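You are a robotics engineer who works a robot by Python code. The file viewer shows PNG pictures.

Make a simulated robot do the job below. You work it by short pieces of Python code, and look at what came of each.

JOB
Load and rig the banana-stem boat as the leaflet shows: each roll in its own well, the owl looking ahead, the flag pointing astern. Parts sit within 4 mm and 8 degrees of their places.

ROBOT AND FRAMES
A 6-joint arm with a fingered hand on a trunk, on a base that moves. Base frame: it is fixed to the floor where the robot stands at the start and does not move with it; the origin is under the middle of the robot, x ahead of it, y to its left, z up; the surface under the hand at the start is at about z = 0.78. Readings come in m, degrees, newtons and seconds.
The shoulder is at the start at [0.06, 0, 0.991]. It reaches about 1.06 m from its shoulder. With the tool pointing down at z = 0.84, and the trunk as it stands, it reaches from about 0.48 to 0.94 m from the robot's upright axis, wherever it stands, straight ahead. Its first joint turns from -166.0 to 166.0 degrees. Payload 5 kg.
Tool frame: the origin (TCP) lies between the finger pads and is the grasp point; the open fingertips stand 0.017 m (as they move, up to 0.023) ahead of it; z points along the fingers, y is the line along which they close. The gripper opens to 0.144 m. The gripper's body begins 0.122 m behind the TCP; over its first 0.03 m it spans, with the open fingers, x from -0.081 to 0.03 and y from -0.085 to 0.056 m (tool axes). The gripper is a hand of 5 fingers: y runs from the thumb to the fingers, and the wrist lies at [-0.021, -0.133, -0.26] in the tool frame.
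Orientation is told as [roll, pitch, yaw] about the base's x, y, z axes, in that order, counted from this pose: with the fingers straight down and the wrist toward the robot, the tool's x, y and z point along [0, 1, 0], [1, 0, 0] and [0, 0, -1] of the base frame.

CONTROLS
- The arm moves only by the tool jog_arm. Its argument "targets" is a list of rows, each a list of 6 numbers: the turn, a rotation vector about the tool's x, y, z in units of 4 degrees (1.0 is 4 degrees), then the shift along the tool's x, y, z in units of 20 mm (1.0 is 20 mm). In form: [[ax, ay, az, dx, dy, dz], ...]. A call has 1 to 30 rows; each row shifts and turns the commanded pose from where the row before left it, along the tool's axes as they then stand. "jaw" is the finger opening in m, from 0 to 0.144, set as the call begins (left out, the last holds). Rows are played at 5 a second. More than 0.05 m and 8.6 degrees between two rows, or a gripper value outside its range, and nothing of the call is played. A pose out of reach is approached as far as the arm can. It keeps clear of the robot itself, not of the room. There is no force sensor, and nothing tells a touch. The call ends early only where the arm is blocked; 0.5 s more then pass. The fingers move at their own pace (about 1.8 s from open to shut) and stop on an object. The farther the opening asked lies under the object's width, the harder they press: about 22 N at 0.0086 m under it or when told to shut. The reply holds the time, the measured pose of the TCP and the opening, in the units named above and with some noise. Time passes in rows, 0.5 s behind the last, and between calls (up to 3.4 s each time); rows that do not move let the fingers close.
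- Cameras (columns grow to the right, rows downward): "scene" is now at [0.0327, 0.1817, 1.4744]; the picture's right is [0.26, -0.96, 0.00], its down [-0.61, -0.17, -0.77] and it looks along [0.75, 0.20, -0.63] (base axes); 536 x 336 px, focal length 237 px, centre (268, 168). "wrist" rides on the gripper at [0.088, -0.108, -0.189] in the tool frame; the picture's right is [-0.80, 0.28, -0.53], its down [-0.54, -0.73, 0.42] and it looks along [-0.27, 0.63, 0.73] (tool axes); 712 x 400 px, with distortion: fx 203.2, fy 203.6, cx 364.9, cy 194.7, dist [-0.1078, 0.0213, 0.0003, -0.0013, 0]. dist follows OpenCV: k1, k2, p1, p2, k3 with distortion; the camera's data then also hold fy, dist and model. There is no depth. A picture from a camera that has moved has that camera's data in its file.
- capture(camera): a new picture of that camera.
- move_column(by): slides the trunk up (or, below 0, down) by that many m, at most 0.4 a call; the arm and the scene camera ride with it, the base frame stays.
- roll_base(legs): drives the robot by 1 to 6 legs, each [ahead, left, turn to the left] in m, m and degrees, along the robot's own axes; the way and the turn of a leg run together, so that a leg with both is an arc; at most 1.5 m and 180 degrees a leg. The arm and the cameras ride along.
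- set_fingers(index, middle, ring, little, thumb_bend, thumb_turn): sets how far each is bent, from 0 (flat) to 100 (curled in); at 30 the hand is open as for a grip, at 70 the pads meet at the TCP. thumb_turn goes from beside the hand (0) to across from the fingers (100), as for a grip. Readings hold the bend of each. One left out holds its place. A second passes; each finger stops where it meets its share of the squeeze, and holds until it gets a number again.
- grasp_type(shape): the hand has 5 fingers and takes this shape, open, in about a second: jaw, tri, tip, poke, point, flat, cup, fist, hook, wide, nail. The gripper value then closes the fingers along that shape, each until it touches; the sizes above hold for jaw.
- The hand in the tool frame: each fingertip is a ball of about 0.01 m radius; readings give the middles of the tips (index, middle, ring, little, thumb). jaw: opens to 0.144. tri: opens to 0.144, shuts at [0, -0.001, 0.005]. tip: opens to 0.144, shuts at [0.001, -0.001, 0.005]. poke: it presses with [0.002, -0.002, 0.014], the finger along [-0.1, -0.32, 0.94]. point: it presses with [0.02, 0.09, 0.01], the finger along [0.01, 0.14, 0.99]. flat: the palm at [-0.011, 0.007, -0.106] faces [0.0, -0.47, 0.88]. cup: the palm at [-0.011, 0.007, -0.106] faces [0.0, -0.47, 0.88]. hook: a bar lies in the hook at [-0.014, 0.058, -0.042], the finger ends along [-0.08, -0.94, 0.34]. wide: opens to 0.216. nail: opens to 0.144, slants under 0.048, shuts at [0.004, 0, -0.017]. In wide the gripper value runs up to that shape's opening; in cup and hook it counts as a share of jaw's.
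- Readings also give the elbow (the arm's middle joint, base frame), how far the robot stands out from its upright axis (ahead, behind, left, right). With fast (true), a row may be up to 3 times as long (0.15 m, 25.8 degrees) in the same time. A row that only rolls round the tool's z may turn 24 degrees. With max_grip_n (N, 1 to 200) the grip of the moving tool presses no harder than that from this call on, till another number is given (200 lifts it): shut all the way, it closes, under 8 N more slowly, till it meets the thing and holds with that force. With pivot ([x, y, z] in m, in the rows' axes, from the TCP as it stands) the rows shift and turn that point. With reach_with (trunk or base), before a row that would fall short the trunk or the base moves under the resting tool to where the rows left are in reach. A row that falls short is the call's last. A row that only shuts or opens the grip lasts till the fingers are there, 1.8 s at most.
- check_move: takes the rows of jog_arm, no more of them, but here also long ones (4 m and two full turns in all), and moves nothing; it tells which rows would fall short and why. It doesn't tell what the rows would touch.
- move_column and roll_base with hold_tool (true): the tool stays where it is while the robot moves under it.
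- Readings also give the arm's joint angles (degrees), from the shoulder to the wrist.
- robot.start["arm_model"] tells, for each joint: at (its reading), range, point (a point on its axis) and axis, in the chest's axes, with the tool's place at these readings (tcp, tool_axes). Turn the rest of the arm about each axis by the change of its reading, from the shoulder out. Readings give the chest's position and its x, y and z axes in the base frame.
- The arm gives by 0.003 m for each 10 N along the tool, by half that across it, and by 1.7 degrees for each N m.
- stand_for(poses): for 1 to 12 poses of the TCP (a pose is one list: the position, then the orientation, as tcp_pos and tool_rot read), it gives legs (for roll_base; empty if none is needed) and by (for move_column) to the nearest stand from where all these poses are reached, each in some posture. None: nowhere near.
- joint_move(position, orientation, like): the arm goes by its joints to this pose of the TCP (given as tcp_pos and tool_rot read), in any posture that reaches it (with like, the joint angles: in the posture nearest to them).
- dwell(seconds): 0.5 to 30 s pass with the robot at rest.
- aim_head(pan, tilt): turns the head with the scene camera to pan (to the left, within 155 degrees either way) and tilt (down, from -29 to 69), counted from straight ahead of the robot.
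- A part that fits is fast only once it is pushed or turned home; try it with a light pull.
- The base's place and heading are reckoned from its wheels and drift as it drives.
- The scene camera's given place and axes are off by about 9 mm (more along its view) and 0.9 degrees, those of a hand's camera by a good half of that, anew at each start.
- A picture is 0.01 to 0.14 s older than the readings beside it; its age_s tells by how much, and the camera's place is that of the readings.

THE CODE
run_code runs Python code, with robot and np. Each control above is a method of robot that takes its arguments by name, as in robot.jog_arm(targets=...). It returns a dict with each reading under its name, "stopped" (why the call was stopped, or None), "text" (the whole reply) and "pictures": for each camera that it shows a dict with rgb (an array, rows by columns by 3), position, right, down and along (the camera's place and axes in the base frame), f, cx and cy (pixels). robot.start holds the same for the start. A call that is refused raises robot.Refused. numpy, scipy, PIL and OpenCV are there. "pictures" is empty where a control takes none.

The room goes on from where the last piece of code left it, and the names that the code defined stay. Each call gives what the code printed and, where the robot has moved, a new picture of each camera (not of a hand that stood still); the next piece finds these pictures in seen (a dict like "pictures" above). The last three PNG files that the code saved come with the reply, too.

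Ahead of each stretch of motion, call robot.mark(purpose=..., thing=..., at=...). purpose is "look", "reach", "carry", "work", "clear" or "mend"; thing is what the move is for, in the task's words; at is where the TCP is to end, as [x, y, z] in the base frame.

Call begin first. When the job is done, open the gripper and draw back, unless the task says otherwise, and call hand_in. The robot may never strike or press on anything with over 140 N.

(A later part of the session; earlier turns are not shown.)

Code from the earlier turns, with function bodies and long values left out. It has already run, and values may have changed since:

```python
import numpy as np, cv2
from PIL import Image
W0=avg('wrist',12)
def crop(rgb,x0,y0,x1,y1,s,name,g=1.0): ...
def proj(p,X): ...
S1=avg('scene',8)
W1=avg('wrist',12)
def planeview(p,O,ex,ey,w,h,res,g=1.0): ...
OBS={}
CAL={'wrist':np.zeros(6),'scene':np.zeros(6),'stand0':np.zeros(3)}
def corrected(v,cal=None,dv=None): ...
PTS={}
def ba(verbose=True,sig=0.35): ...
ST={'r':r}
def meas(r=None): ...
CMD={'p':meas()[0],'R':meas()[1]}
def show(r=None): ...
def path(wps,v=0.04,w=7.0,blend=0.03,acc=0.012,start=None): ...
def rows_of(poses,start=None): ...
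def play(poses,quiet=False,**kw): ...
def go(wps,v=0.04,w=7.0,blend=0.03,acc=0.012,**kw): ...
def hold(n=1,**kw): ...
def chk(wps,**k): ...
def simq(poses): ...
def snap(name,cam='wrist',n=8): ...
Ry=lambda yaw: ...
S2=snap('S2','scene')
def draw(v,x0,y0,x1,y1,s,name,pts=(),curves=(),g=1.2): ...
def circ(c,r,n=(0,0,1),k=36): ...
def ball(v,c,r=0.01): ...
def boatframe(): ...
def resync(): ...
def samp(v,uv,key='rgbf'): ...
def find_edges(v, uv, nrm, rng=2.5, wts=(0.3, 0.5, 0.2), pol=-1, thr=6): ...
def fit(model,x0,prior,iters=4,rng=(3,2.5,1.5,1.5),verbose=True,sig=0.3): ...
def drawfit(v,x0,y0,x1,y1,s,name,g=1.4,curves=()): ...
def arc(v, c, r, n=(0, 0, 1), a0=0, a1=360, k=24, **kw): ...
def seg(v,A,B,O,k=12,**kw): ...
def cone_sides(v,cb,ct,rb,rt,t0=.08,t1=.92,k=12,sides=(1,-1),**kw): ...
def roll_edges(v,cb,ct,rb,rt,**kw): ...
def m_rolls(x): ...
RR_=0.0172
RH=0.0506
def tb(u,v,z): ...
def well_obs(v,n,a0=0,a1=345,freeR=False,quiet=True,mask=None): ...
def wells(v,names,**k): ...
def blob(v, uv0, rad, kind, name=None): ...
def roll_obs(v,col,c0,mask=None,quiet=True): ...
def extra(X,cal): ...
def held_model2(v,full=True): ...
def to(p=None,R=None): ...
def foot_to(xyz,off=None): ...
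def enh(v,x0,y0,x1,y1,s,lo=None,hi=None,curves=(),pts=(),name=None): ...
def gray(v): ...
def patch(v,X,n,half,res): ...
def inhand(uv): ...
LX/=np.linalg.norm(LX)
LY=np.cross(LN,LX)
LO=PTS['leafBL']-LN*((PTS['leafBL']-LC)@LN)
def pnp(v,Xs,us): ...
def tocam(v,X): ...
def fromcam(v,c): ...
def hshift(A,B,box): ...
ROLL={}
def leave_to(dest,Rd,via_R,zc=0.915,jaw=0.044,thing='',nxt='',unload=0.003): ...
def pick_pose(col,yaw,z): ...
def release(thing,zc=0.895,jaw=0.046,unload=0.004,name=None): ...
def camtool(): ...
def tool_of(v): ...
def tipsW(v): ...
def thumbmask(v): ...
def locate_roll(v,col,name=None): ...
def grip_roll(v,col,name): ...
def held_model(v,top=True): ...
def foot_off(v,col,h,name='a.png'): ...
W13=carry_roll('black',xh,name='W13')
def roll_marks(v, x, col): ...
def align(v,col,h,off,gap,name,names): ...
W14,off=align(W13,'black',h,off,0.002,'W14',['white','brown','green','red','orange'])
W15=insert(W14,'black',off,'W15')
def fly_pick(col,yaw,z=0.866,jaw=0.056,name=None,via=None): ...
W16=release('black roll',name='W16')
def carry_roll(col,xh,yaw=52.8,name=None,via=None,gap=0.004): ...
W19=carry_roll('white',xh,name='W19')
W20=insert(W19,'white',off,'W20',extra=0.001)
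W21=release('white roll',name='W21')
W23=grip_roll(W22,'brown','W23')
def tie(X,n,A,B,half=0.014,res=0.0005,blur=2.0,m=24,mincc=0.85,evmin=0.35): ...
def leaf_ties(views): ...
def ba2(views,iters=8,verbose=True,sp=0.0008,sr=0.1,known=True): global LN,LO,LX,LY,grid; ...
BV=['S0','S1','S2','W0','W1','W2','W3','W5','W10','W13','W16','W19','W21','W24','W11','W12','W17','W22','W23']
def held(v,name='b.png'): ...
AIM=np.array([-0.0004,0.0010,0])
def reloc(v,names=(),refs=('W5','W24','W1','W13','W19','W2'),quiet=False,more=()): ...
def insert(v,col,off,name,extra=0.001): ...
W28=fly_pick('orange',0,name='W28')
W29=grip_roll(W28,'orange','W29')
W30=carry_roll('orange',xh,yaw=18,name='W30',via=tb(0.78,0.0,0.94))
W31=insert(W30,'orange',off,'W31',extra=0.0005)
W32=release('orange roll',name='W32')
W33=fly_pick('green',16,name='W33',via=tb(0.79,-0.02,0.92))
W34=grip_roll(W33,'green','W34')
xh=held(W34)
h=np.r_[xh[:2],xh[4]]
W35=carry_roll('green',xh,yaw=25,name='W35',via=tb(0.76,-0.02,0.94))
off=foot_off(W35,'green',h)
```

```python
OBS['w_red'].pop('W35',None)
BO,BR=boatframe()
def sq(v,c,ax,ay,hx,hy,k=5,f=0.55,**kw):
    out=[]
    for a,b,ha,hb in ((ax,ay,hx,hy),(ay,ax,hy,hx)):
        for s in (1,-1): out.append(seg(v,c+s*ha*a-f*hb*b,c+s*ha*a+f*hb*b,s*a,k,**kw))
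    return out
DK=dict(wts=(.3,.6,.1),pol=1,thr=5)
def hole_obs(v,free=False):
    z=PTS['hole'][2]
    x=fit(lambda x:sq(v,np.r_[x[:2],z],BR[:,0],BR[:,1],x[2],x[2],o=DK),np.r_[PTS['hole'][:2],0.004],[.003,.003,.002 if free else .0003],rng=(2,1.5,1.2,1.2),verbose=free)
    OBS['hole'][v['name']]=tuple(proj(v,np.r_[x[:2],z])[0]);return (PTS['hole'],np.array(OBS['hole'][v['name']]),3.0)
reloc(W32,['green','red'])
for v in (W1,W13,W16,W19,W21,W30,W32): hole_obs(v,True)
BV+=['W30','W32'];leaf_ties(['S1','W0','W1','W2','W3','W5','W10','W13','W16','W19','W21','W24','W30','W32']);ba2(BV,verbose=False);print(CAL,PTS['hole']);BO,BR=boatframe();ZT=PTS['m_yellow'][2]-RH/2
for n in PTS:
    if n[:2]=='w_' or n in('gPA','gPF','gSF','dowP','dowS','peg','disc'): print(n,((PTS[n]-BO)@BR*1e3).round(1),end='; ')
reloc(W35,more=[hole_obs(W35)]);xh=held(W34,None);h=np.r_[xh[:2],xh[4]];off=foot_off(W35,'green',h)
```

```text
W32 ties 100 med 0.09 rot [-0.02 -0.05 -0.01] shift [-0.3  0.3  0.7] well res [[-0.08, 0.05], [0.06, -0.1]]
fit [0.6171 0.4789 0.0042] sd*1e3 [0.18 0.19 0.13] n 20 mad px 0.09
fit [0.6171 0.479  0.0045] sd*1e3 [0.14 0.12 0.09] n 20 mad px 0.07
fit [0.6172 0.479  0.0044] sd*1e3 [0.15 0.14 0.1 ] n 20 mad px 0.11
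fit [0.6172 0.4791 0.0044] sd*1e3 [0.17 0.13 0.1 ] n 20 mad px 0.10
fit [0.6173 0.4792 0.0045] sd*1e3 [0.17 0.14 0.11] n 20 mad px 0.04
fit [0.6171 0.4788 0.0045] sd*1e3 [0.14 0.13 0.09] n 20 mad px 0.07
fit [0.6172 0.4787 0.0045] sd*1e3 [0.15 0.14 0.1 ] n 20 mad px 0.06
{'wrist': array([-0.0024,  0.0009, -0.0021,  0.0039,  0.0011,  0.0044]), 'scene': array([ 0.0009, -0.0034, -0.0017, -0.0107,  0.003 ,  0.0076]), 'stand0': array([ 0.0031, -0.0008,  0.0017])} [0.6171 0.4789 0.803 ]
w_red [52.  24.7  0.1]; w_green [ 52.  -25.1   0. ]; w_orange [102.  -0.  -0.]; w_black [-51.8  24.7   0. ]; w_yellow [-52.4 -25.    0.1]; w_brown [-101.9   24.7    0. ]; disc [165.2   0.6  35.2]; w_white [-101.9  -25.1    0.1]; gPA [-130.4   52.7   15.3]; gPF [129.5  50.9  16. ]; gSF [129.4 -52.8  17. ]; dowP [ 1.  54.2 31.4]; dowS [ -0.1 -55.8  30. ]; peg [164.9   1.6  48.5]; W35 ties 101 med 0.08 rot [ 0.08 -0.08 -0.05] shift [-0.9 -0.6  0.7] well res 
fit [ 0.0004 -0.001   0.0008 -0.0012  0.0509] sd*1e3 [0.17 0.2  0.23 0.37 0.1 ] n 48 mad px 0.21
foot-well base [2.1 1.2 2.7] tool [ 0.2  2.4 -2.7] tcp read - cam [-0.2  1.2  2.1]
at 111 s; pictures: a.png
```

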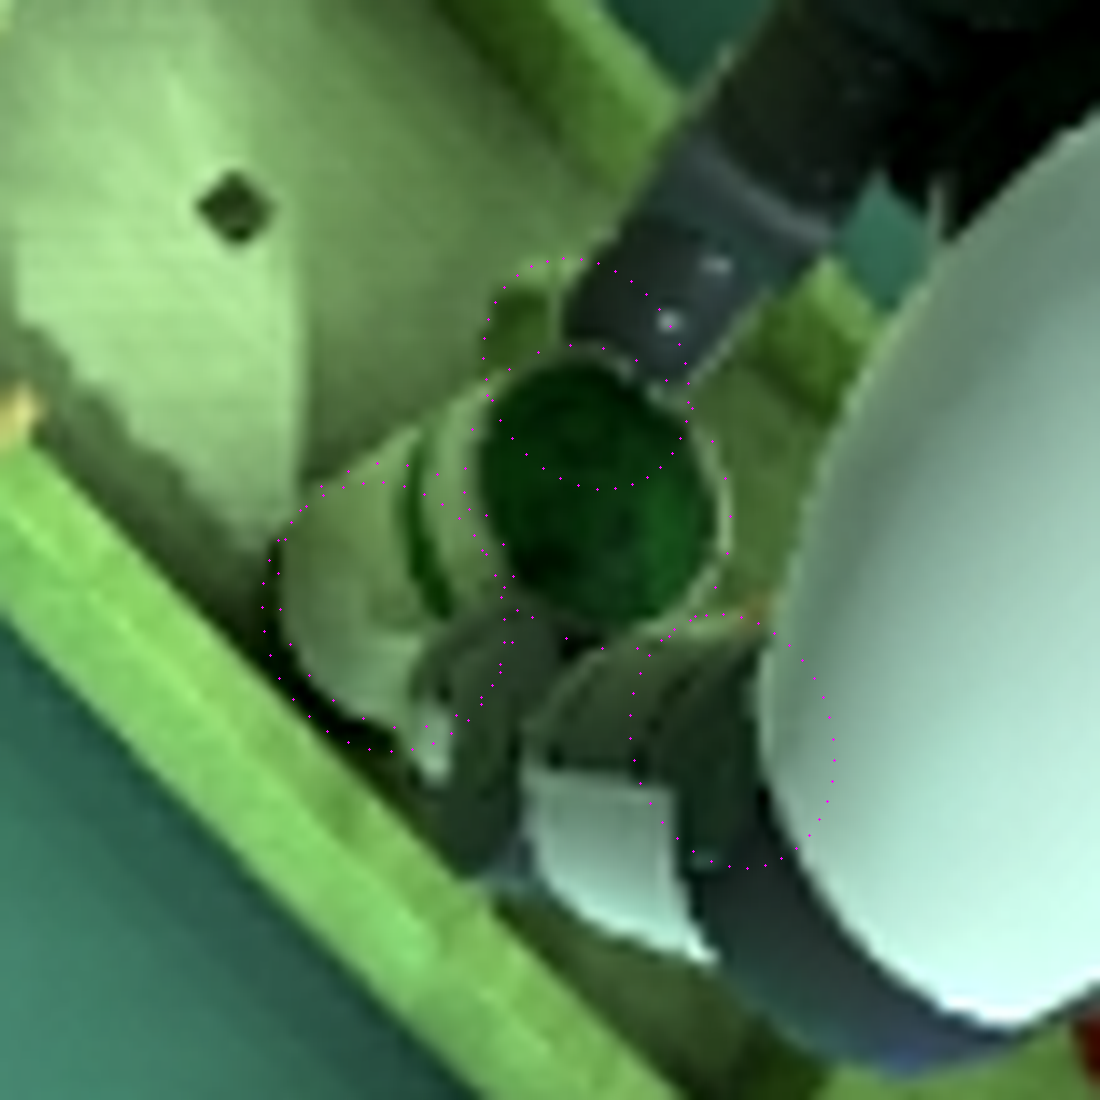

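```python
W36=insert(W35,'green',off,'W36',extra=0.0005);reloc(W36,more=[hole_obs(W36)]);off=foot_off(W36,'green',h,'c.png')
assert off[2]<-0.0142 and W36['tcp'][2]<0.8415
W37=release('green roll',name='W37')
reloc(W37,more=[hole_obs(W37)])
ROLL['red']=fit(lambda x:sum([roll_edges(v,np.r_[x,ZT],np.r_[x,ZT+RH],RR_,RR_) for v in (S1,S2,W0,W30,W32)],[]),ROLL['red'],[.004,.004],rng=(1.5,1.2,1,1))
d=pick_pose('red',50,0.84)
wp=[(tb(0.66,0.06,0.925),Ry(38)),(np.r_[d[:2],0.925],Ry(50)),(d,Ry(50))]
print(simq(path(wp)).round(1)[::2]);chk(wp)
t=PTS['w_red']+[0,0,0.035]
wp2=wp+[(np.r_[d[:2],0.935],Ry(50)),(tb(0.70,0.08,0.94),Ry(5)),(np.r_[t[:2],0.935],Ry(-37)),(t,Ry(-37))]
print(simq(path(wp2)).round(1)[16::2])
```

```text
t 112.9 tcp [0.5982, 0.4246, 0.8387] rot [-0.1, 0.0, 24.7] w 0.028 stop None | cmd [0.5982 0.426  0.8386] [ 0.  0. 25.] 
 q [-37.5, 8.1, 0.0, 122.1, -54.3, 27.1, 61.9] tips [[0.0002, 0.0217, 0.0062], [-0.0126, -0.0041, -0.0835], [-0.0361, -0.0073, -0.0936], [-0.0523, -0.0085, -0.1002], [0.0002, -0.0275, 0.0047]] bend [62.0, 100.0, 100.0, 100.0, 61.0, 100.0] chest [0.1763, -0.0104, 0.9918]
W36 ties 102 med 0.08 rot [ 0.03 -0.01 -0.05] shift [ 0.1  0.2 -0.7] well res 
foot-well base [ -0.8  -0.7 -14.9] tool [-0.2 -1.  14.9] tcp read - cam [-1.   1.1 -0.4]
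t 114.7 tcp [0.6005, 0.4248, 0.8959] rot [-0.1, -0.1, 24.8] w 0.0465 stop None | cmd [0.5982 0.426  0.895 ] [ 0.  0. 25.] 
 q [-37.5, 3.4, 0.0, 118.7, -45.3, 34.2, 47.9] tips [[-0.0005, 0.0346, 0.006], [-0.012, -0.0052, -0.0664], [-0.0355, -0.0098, -0.0795], [-0.0514, -0.0118, -0.0878], [0.0, -0.0348, 0.004]] bend [56.0, 93.0, 95.0, 96.0, 57.0, 100.0] chest [0.1761, -0.0106, 0.9917]
W37 ties 102 med 0.08 rot [ 0.06 -0.12 -0.01] shift [-0.  -1.   0.3] well res 
fit [0.6527 0.0508] sd*1e3 [0.07 0.09] n 289 mad px 0.18
[[ -36.6    2.5  120.   -43.9   32.9   46.2    0. ]
 [ -30.4   -3.8  125.6  -33.1   28.6   30.6    0. ]
 [ -18.4  -12.1  131.7   -6.9   27.1   -6.9    0. ]
 [  -3.6  -16.5  134.4   16.3   33.9  -47.     0. ]
 [  12.   -15.6  133.6   26.7   45.   -77.6    0. ]
 [  25.5  -10.8  129.8   28.1   56.6  -99.3    0. ]
 [  27.8   -4.9  132.7   35.7   51.5 -109.1    0. ]
 [  27.8   -2.   134.2   40.3   48.3 -113.2    0. ]]
15 every row is in reach
fingertips at the last pose, as now bent (base frame): [[0.676, 0.075, 0.835], [0.66, 0.038, 0.908], [0.674, 0.019, 0.92], [0.686, 0.006, 0.929], [0.632, 0.023, 0.837]]
[[ 17.8 -15.2 131.6  25.4  47.5 -78.3   0. ]
 [  0.6 -17.3 133.2   5.   32.8 -28.7   0. ]
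 [-16.5 -13.  129.2 -33.4  35.8  28.5   0. ]
 [-28.6  -4.5 121.1 -52.8  50.5  57.8   0. ]
 [-36.    5.3 110.4 -60.   66.4  71.2   0. ]
 [-40.8  16.4  96.6 -63.6  82.8  78.    0. ]
 [-42.5  24.6  90.6 -64.2  87.3  84.6   0. ]
 [-42.5  27.9  93.5 -63.2  81.3  91.    0. ]]
at 115 s; pictures: scene, wrist, c.png
```

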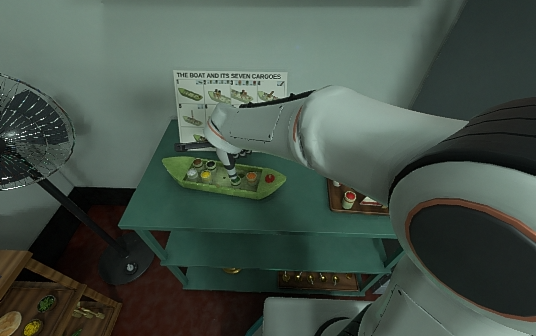

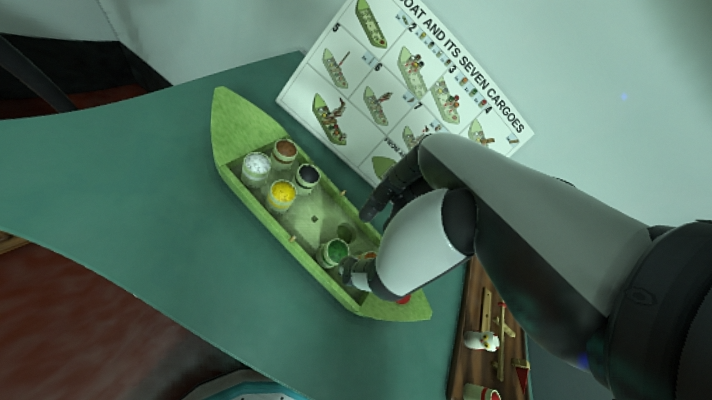

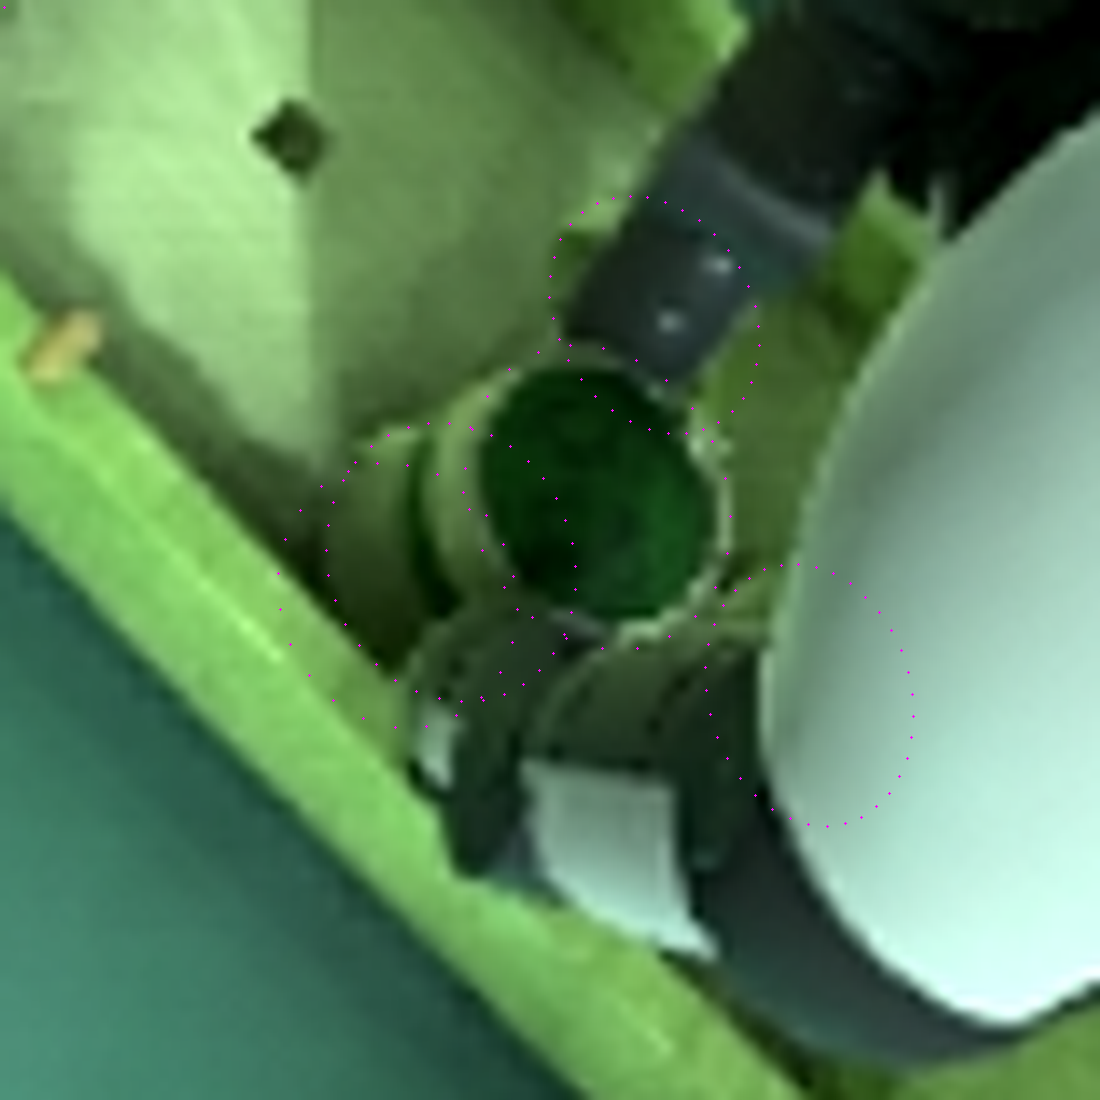

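```python
d=pick_pose('red',50,0.868)+[-0.001,0.001,0]
robot.mark(purpose="reach",thing="red roll",at=[float(d[0]),float(d[1]),0.838])
go([(tb(0.665,0.09,0.925),Ry(35)),(np.r_[d[:2],0.92],Ry(50)),(d+[0,0,0.008],Ry(50),0.022),(d,Ry(50),0.004)],blend=0.04,jaw=0.056,v=0.035)
W38=snap('W38');S38=snap('S38','scene');locate_roll(W38,'red','a.png');crop(W38['rgb'],0,0,712,400,2,'b.png',1.1);crop(S38['rgb'],290,130,430,230,8,'c.png',1.4)
```

```text
t 119.2 tcp [0.6539, 0.0518, 0.8691] rot [0.1, -0.1, 50.0] w 0.0537 stop None | cmd [0.6516 0.0512 0.868 ] [ 0.  0. 50.] 
 q [27.4, -5.3, 0.0, 132.5, 35.3, 51.9, -108.3] tips [[0.0001, 0.038, 0.0057], [-0.012, -0.0052, -0.0664], [-0.0355, -0.0098, -0.0795], [-0.0514, -0.0118, -0.0878], [-0.0002, -0.0389, 0.0037]] bend [54.0, 93.0, 95.0, 96.0, 55.0, 100.0] chest [0.1771, -0.0133, 0.9897]
fit [0.6526 0.0514] sd*1e3 [0.12 0.12] n 55 mad px 0.25
red [0.6526 0.0514] was [0.6527 0.0508] in tool [ 1.3 -1.6 80.4] tool [0.6547 0.0514 0.8684]
at 119 s; pictures: scene, wrist, a.png, b.png, c.png
```

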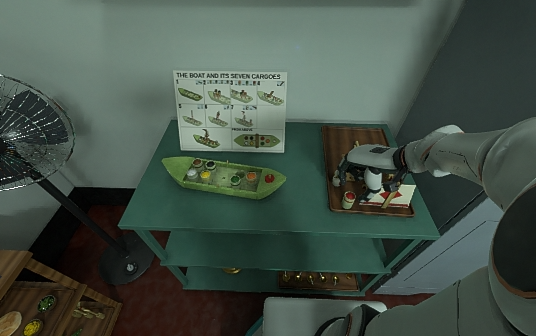

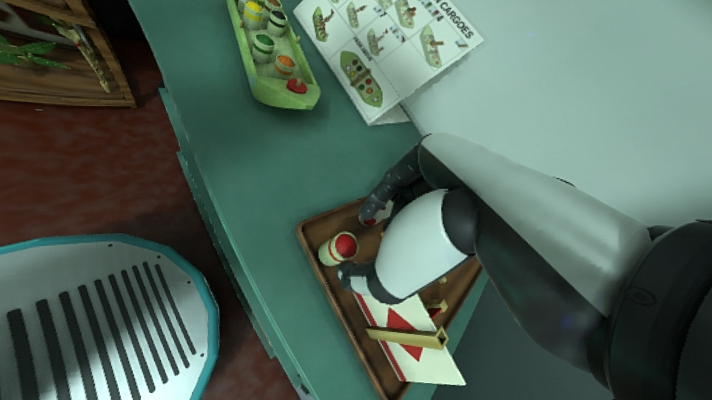

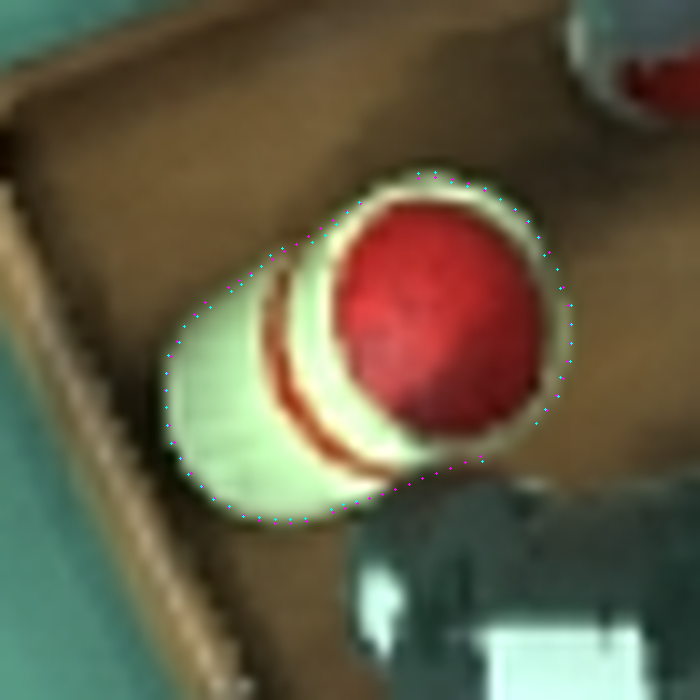

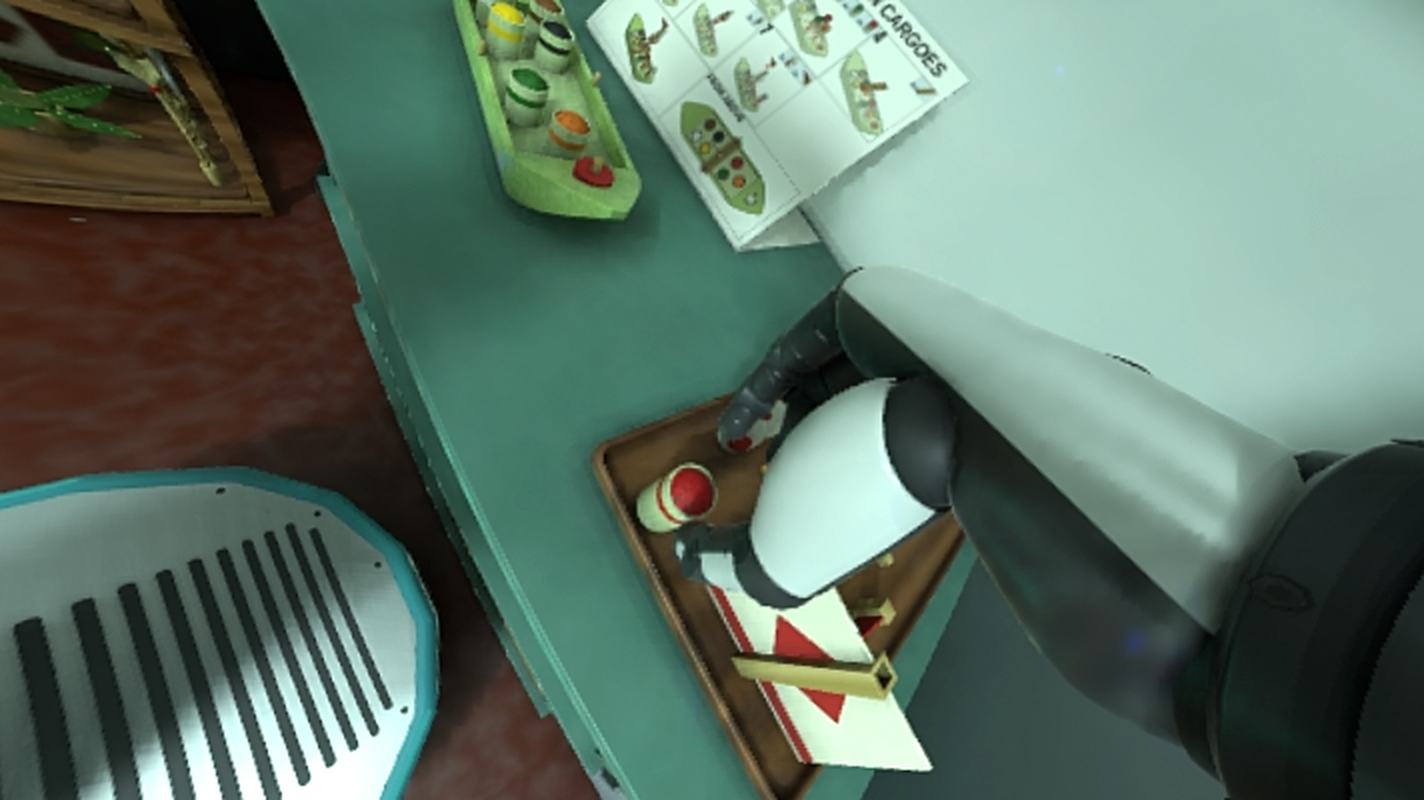

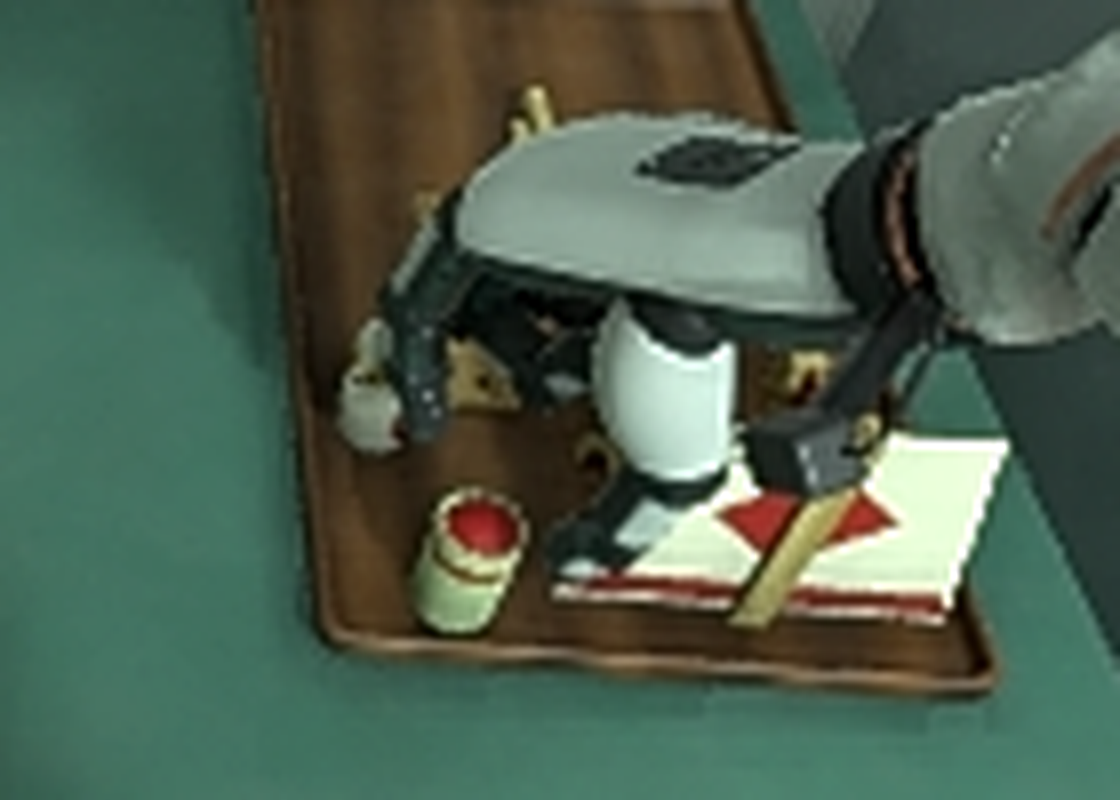

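```python
W39=grip_roll(W38,'red','W39');xh=held(W39);h=np.r_[xh[:2],xh[4]];S39=snap('S39','scene')
assert 0.022<ST['r']['grip_width']<0.036 and abs(xh[0])<0.006
BOFF=np.array([-0.0005,0.0015,-0.0003]);Rp=Ry(-37.2);t=PTS['w_red']+[0,0,0.005]-Rp@h+BOFF+Rp@AIM
robot.mark(purpose="carry",thing="red roll",at=[float(t[0]),float(t[1]),0.838])
go([(np.r_[CMD['p'][:2],0.935],CMD['R'],0.028),(tb(0.69,0.04,0.94),Ry(10)),(np.r_[t[:2],0.935],Rp),(t+[0,0,0.009],Rp,0.025),(t,Rp,0.003)],blend=0.035,v=0.035)
W40=snap('W40',n=12);reloc(W40,more=[hole_obs(W40)]);off=foot_off(W40,'red',h);crop(W40['rgb'],0,0,712,400,2,'c.png',1.1)
```

```text
fit [0.6526 0.0514] sd*1e3 [0.12 0.12] n 55 mad px 0.25
red [0.6526 0.0514] was [0.6527 0.0508] in tool [ 1.3 -1.6 80.4] tool [0.6547 0.0514 0.8684]
delta [-0.0022 -0.0006 -0.0302]
t 120.5 tcp [0.6521, 0.0514, 0.8385] rot [0.1, -0.1, 50.0] w 0.0537 stop None | cmd [0.6494 0.0506 0.8378] [ 0.  0. 50.] 
 q [27.6, -2.2, 0.0, 134.6, 40.7, 48.2, -113.2] tips [[0.0001, 0.038, 0.0057], [-0.012, -0.0052, -0.0664], [-0.0355, -0.0098, -0.0795], [-0.0514, -0.0118, -0.0878], [-0.0002, -0.0389, 0.0037]] bend [54.0, 93.0, 95.0, 96.0, 55.0, 100.0] chest [0.1771, -0.0133, 0.9897]
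t 122.2 tcp [0.6521, 0.0513, 0.8386] rot [0.1, -0.1, 50.0] w 0.029 stop None | cmd [0.6494 0.0506 0.8378] [ 0.  0. 50.] 
 q [27.6, -2.3, 0.0, 134.6, 40.7, 48.2, -113.2] tips [[0.001, 0.0219, 0.0065], [-0.0114, -0.0047, -0.0748], [-0.035, -0.0095, -0.0865], [-0.0508, -0.0096, -0.095], [0.0001, -0.0282, 0.0043]] bend [63.0, 97.0, 99.0, 100.0, 61.0, 100.0] chest [0.1772, -0.0133, 0.9897]
fit [ 0.0004 -0.0011  0.0007 -0.0011  0.0495] sd*1e3 [0.17 0.21 0.21 0.23 0.1 ] n 44 mad px 0.19
t 128.2 tcp [0.6505, 0.4296, 0.8564] rot [-0.1, 0.1, -37.4] w 0.0284 stop None | cmd [0.649  0.4301 0.8573] [  0.    0.  -37.2] 
 q [-42.4, 27.2, 0.0, 92.5, -63.3, 83.0, 89.4] tips [[0.001, 0.0219, 0.0065], [-0.0112, -0.0022, -0.083], [-0.0351, -0.0058, -0.0934], [-0.0521, -0.0071, -0.0998], [0.0001, -0.0282, 0.0043]] bend [63.0, 100.0, 100.0, 100.0, 61.0, 100.0] chest [0.1769, -0.0119, 0.9898]
W40 ties 61 med 0.15 rot [ 0.05  0.1  -0.07] shift [ 1.  -0.7  0.2] well res 
foot-well base [-0.   0.7  3.7] tool [ 0.5 -0.4 -3.7] tcp read - cam [ 1.4 -0.6  0. ]
at 128 s; pictures: scene, wrist, b.png, a.png, c.png
```

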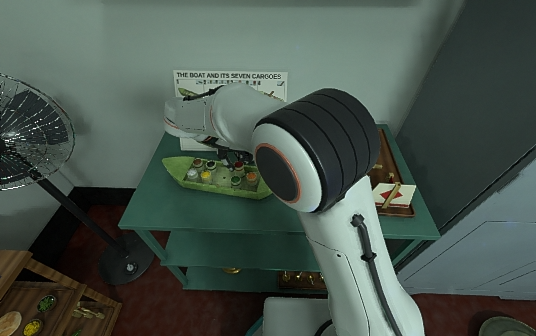

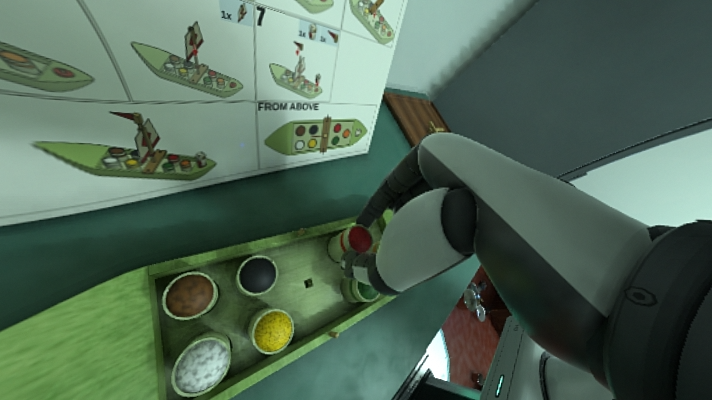

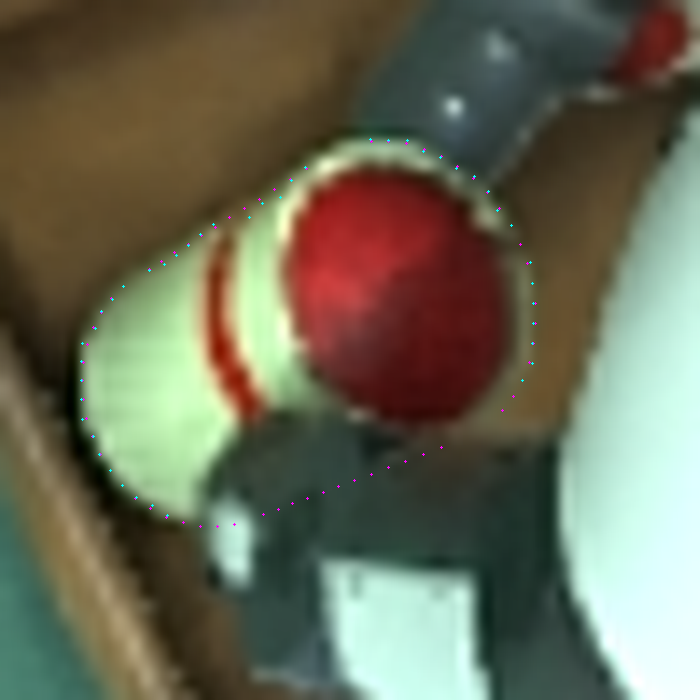

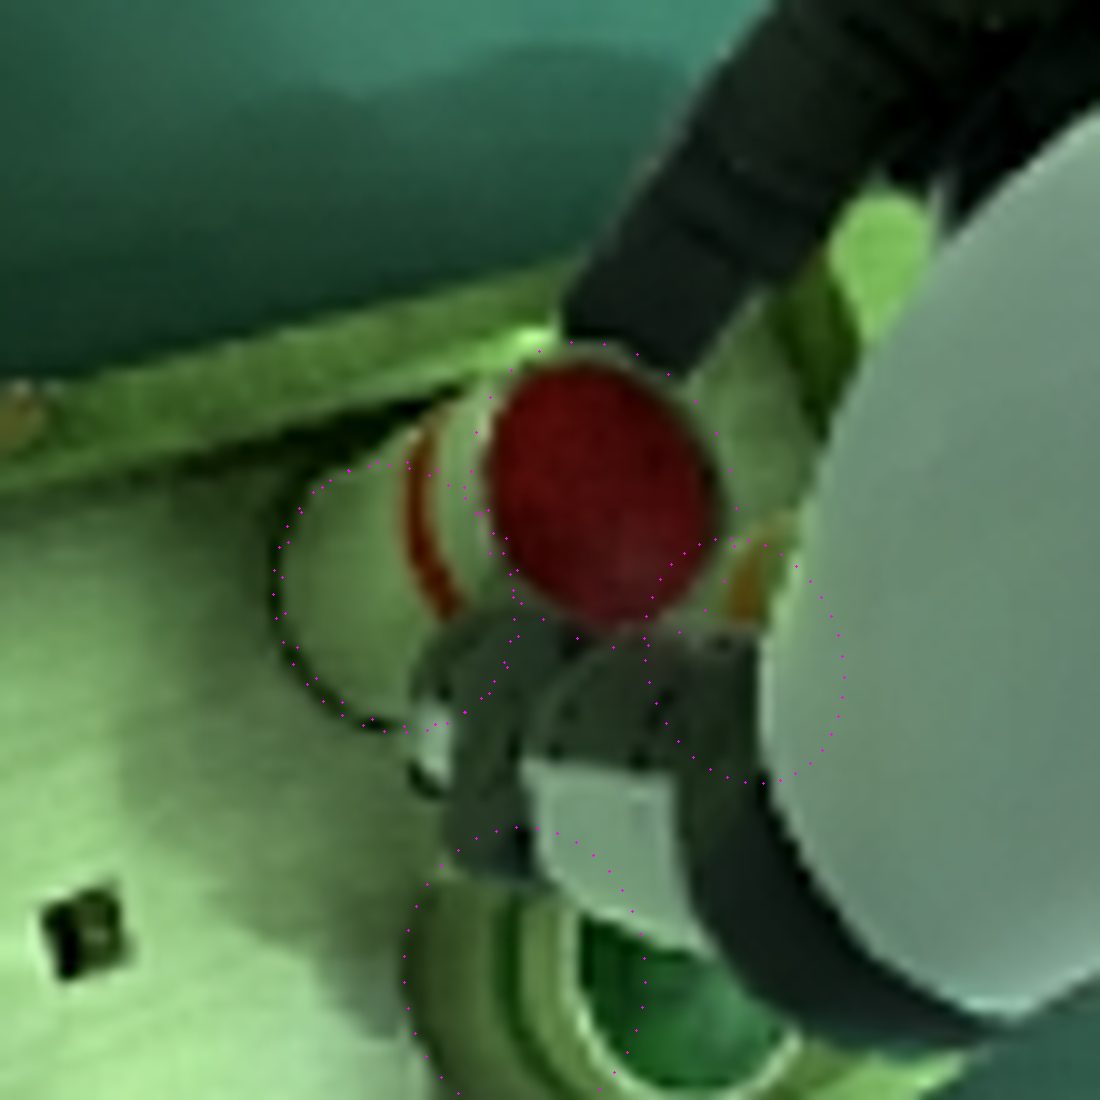

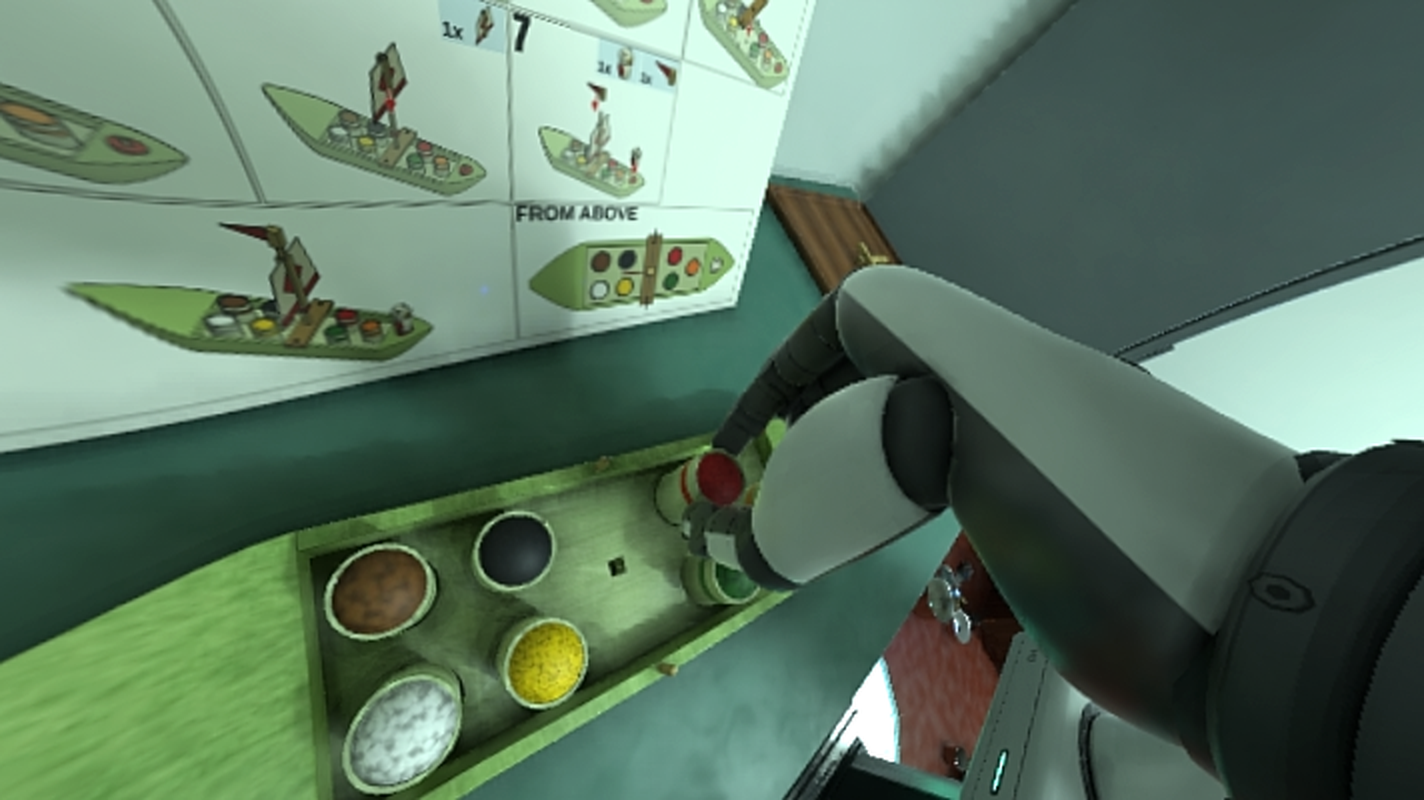

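```python
AIM=np.array([0.0,0.0004,0])
W41=insert(W40,'red',off,'W41',extra=0.0003);reloc(W41,more=[hole_obs(W41)]);off=foot_off(W41,'red',h,None)
assert off[2]<-0.014 and W41['tcp'][2]<0.841
W42=release('red roll',name='W42');reloc(W42,more=[hole_obs(W42)])
im=planeview(W41,LO,LX,LY,0.42,0.2,0.0003,1.1);Image.fromarray(im).save('a.png')
Image.fromarray(planeview(W41,LO+0.03*LX+0.0*LY,LX,LY,0.15,0.11,0.00012,1.25)).save('b.png')
crop(W42['rgb'],130,190,420,400,4.5,'c.png',1.4)
```

```text
t 129.9 tcp [0.6508, 0.4303, 0.8377] rot [0.0, 0.1, -37.4] w 0.0284 stop None | cmd [0.6494 0.4292 0.8373] [  0.    0.  -37.2] 
 q [-42.3, 28.4, 0.0, 93.4, -63.0, 80.8, 91.7] tips [[0.001, 0.0219, 0.0065], [-0.0112, -0.0022, -0.083], [-0.0351, -0.0058, -0.0934], [-0.0521, -0.0071, -0.0998], [0.0001, -0.0282, 0.0043]] bend [63.0, 100.0, 100.0, 100.0, 61.0, 100.0] chest [0.1769, -0.0119, 0.9899]
W41 ties 51 med 0.15 rot [-0.    0.13 -0.08] shift [-0.  -0.7 -0.1] well res 
foot-well base [  0.5   0.2 -14.9] tool [ 0.5  0.3 14.9] tcp read - cam [ 1.2  0.5 -0. ]
t 131.7 tcp [0.6504, 0.4287, 0.8968] rot [0.0, 0.1, -37.4] w 0.0482 stop None | cmd [0.6494 0.4292 0.895 ] [  0.    0.  -37.2] 
 q [-42.2, 24.5, 0.0, 90.7, -64.0, 87.3, 84.7] tips [[0.0008, 0.0332, 0.0061], [-0.0121, -0.0037, -0.0698], [-0.0352, -0.0094, -0.0792], [-0.0525, -0.012, -0.0882], [0.0, -0.0348, 0.004]] bend [56.0, 94.0, 95.0, 97.0, 57.0, 100.0] chest [0.1769, -0.0119, 0.9898]
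W42 ties 79 med 0.12 rot [ 0.03  0.07 -0.11] shift [-0.  -0.2  0.3] well res
at 132 s; pictures: scene, wrist, a.png, b.png, c.png
```

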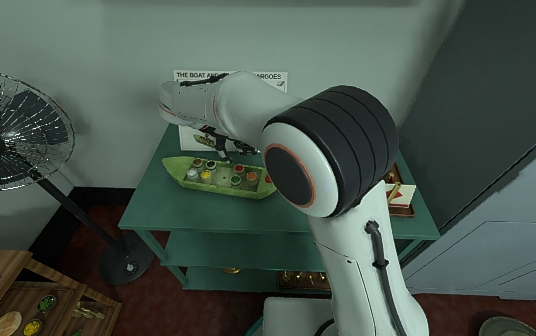

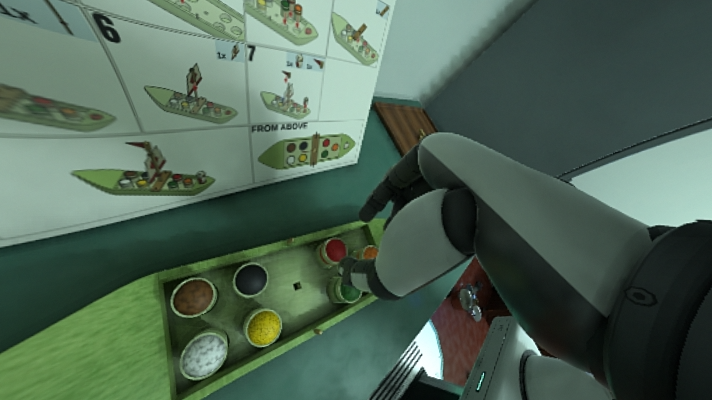

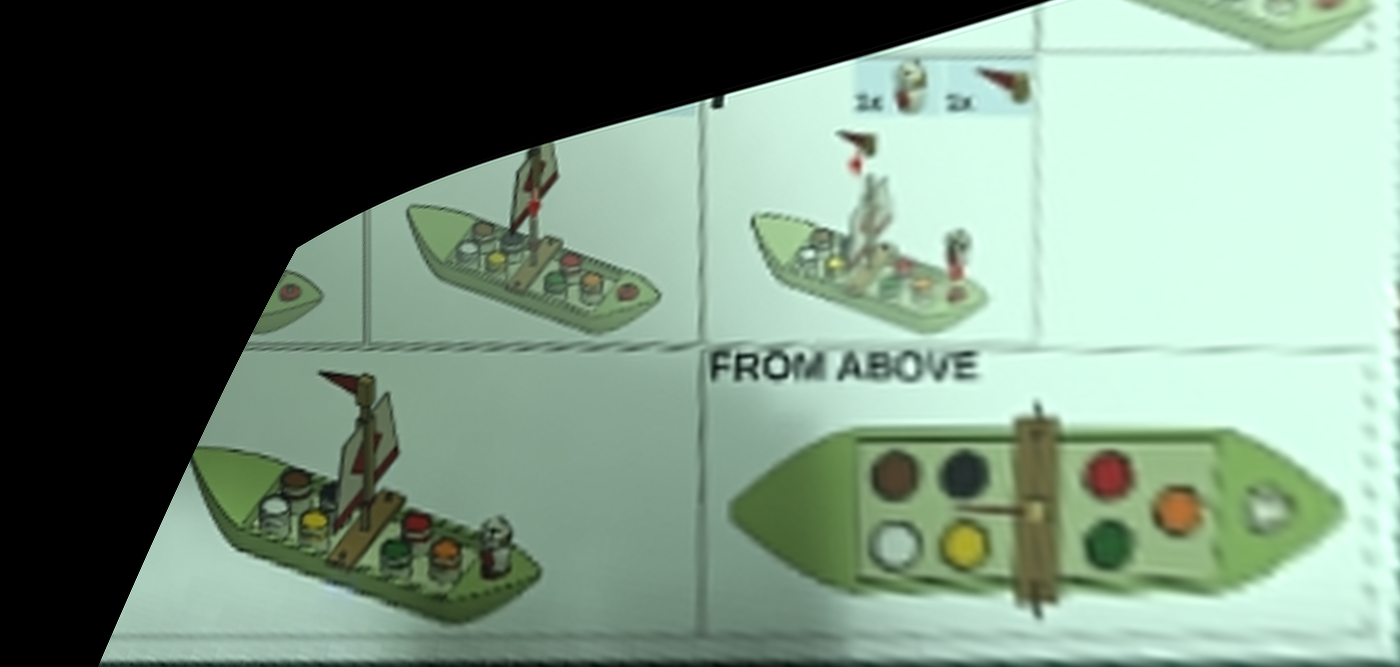

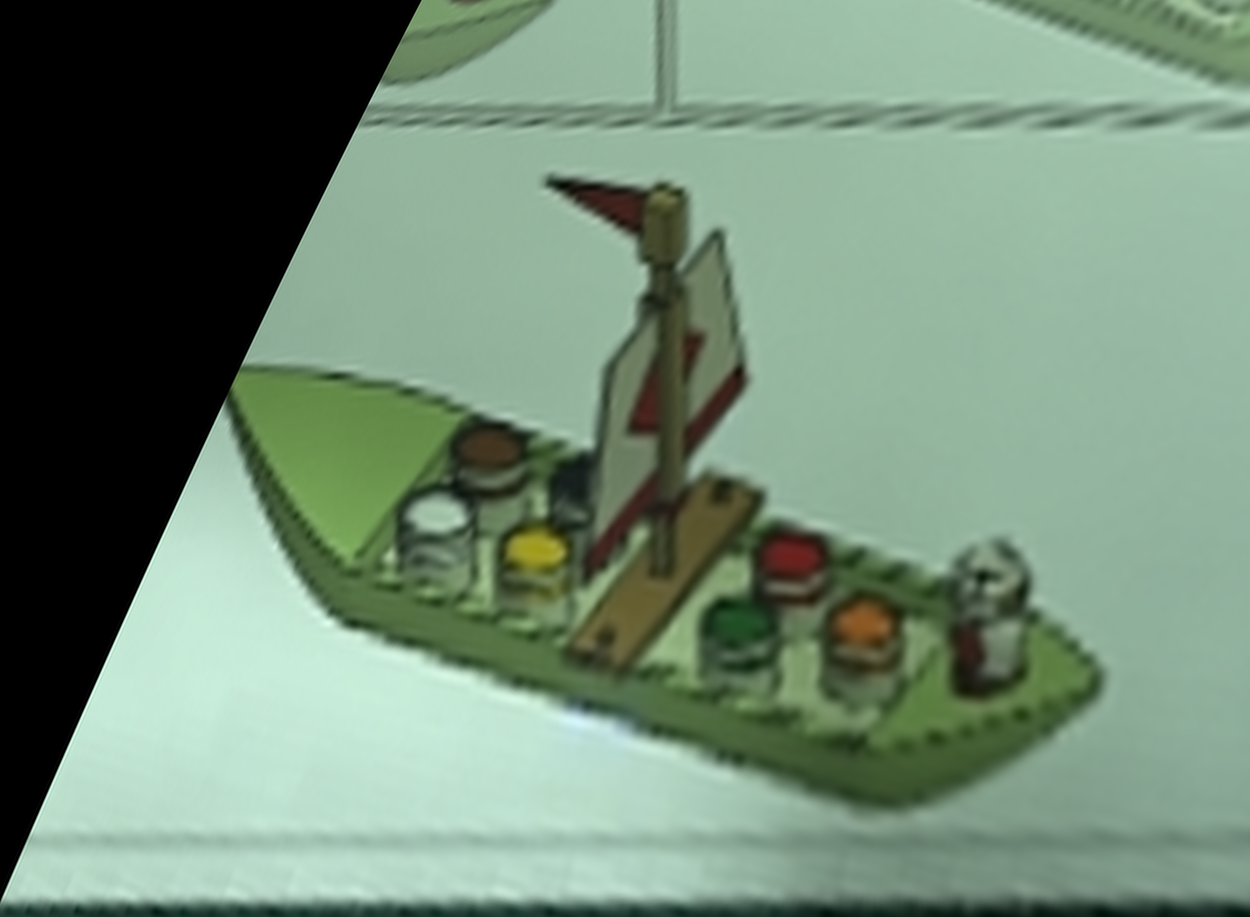

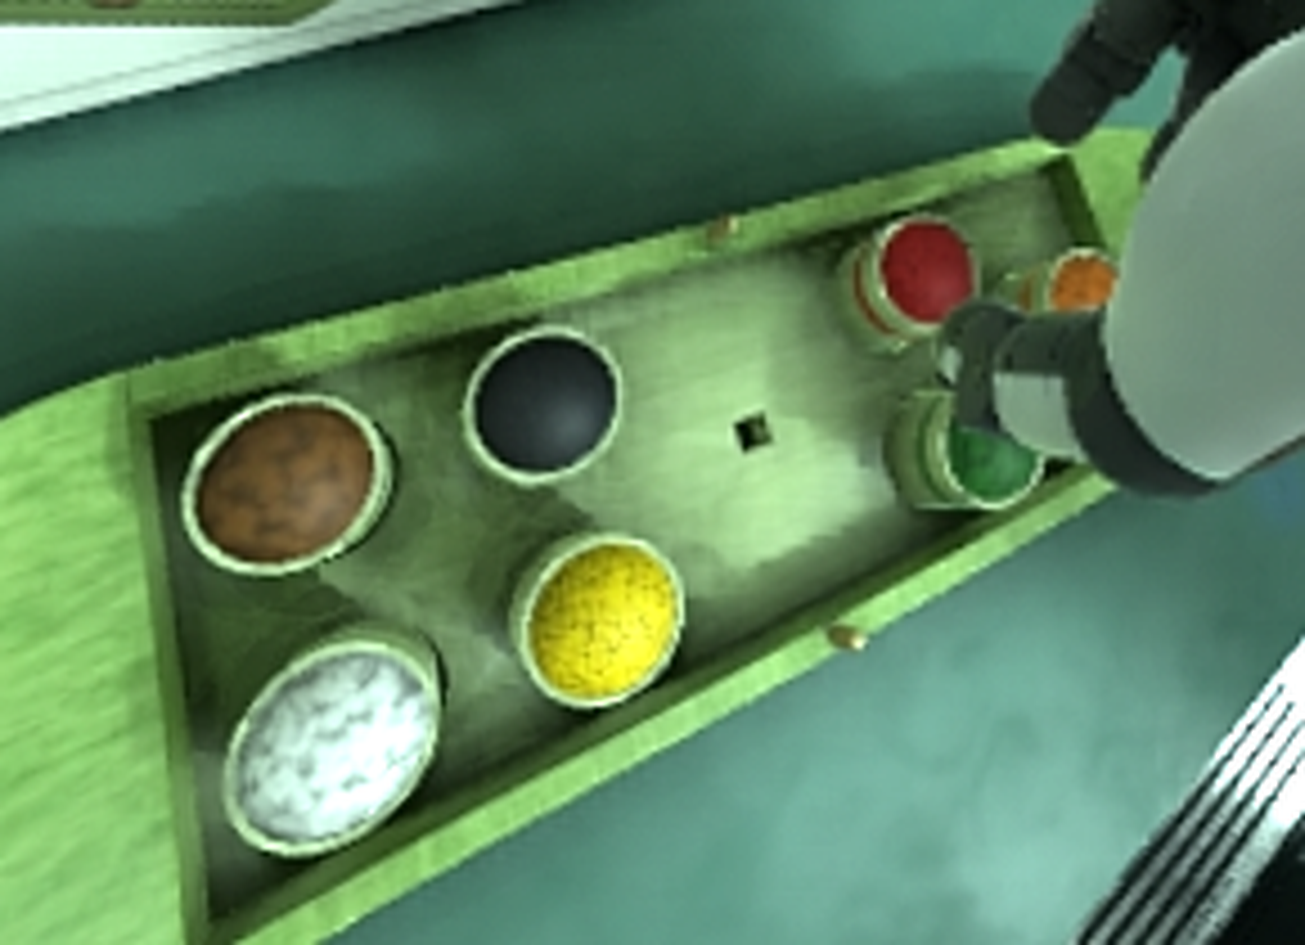

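```python
def tile(items,s,half,cols=4,name='a.png',**k):
    ims=[]
    for v,X in items:
        u=proj(v,X)[0].astype(int);H,W=v['rgbf'].shape[:2];u=np.clip(u,half,[W-half,H-half])
        im=enh(v,u[0]-half,u[1]-half,u[0]+half,u[1]+half,s,**k).copy();cv2.putText(im,'%s %d,%d'%(v['name'],u[0]-half,u[1]-half),(3,14),0,0.5,(255,255,255));ims.append(im)
    while len(ims)%cols: ims.append(np.zeros_like(ims[0]))
    Image.fromarray(np.vstack([np.hstack(ims[i:i+cols]) for i in range(0,len(ims),cols)])).save(name)
for v in (W31,W35,W36,W37,W40,W41,W42): reloc(v,more=[hole_obs(v)],quiet=True)
for v in (W14,W15,W20): reloc(v,['green','red'],more=[hole_obs(v)],quiet=True)
dS=BO+BR@[0,-0.055,0.024];dP=BO+BR@[0,0.055,0.024]
tile([(v,dS) for v in (W13,W15,W19,W20,W30,W36,W41,W42)]+[(v,dP) for v in (W19,W20,W30,W31,W35,W37,W41,W42)],14,12,name='a.png')
crop(W23['rgb'],130,160,380,400,5,'b.png',1.5)
```

```text
at 132 s; pictures: a.png, b.png
```

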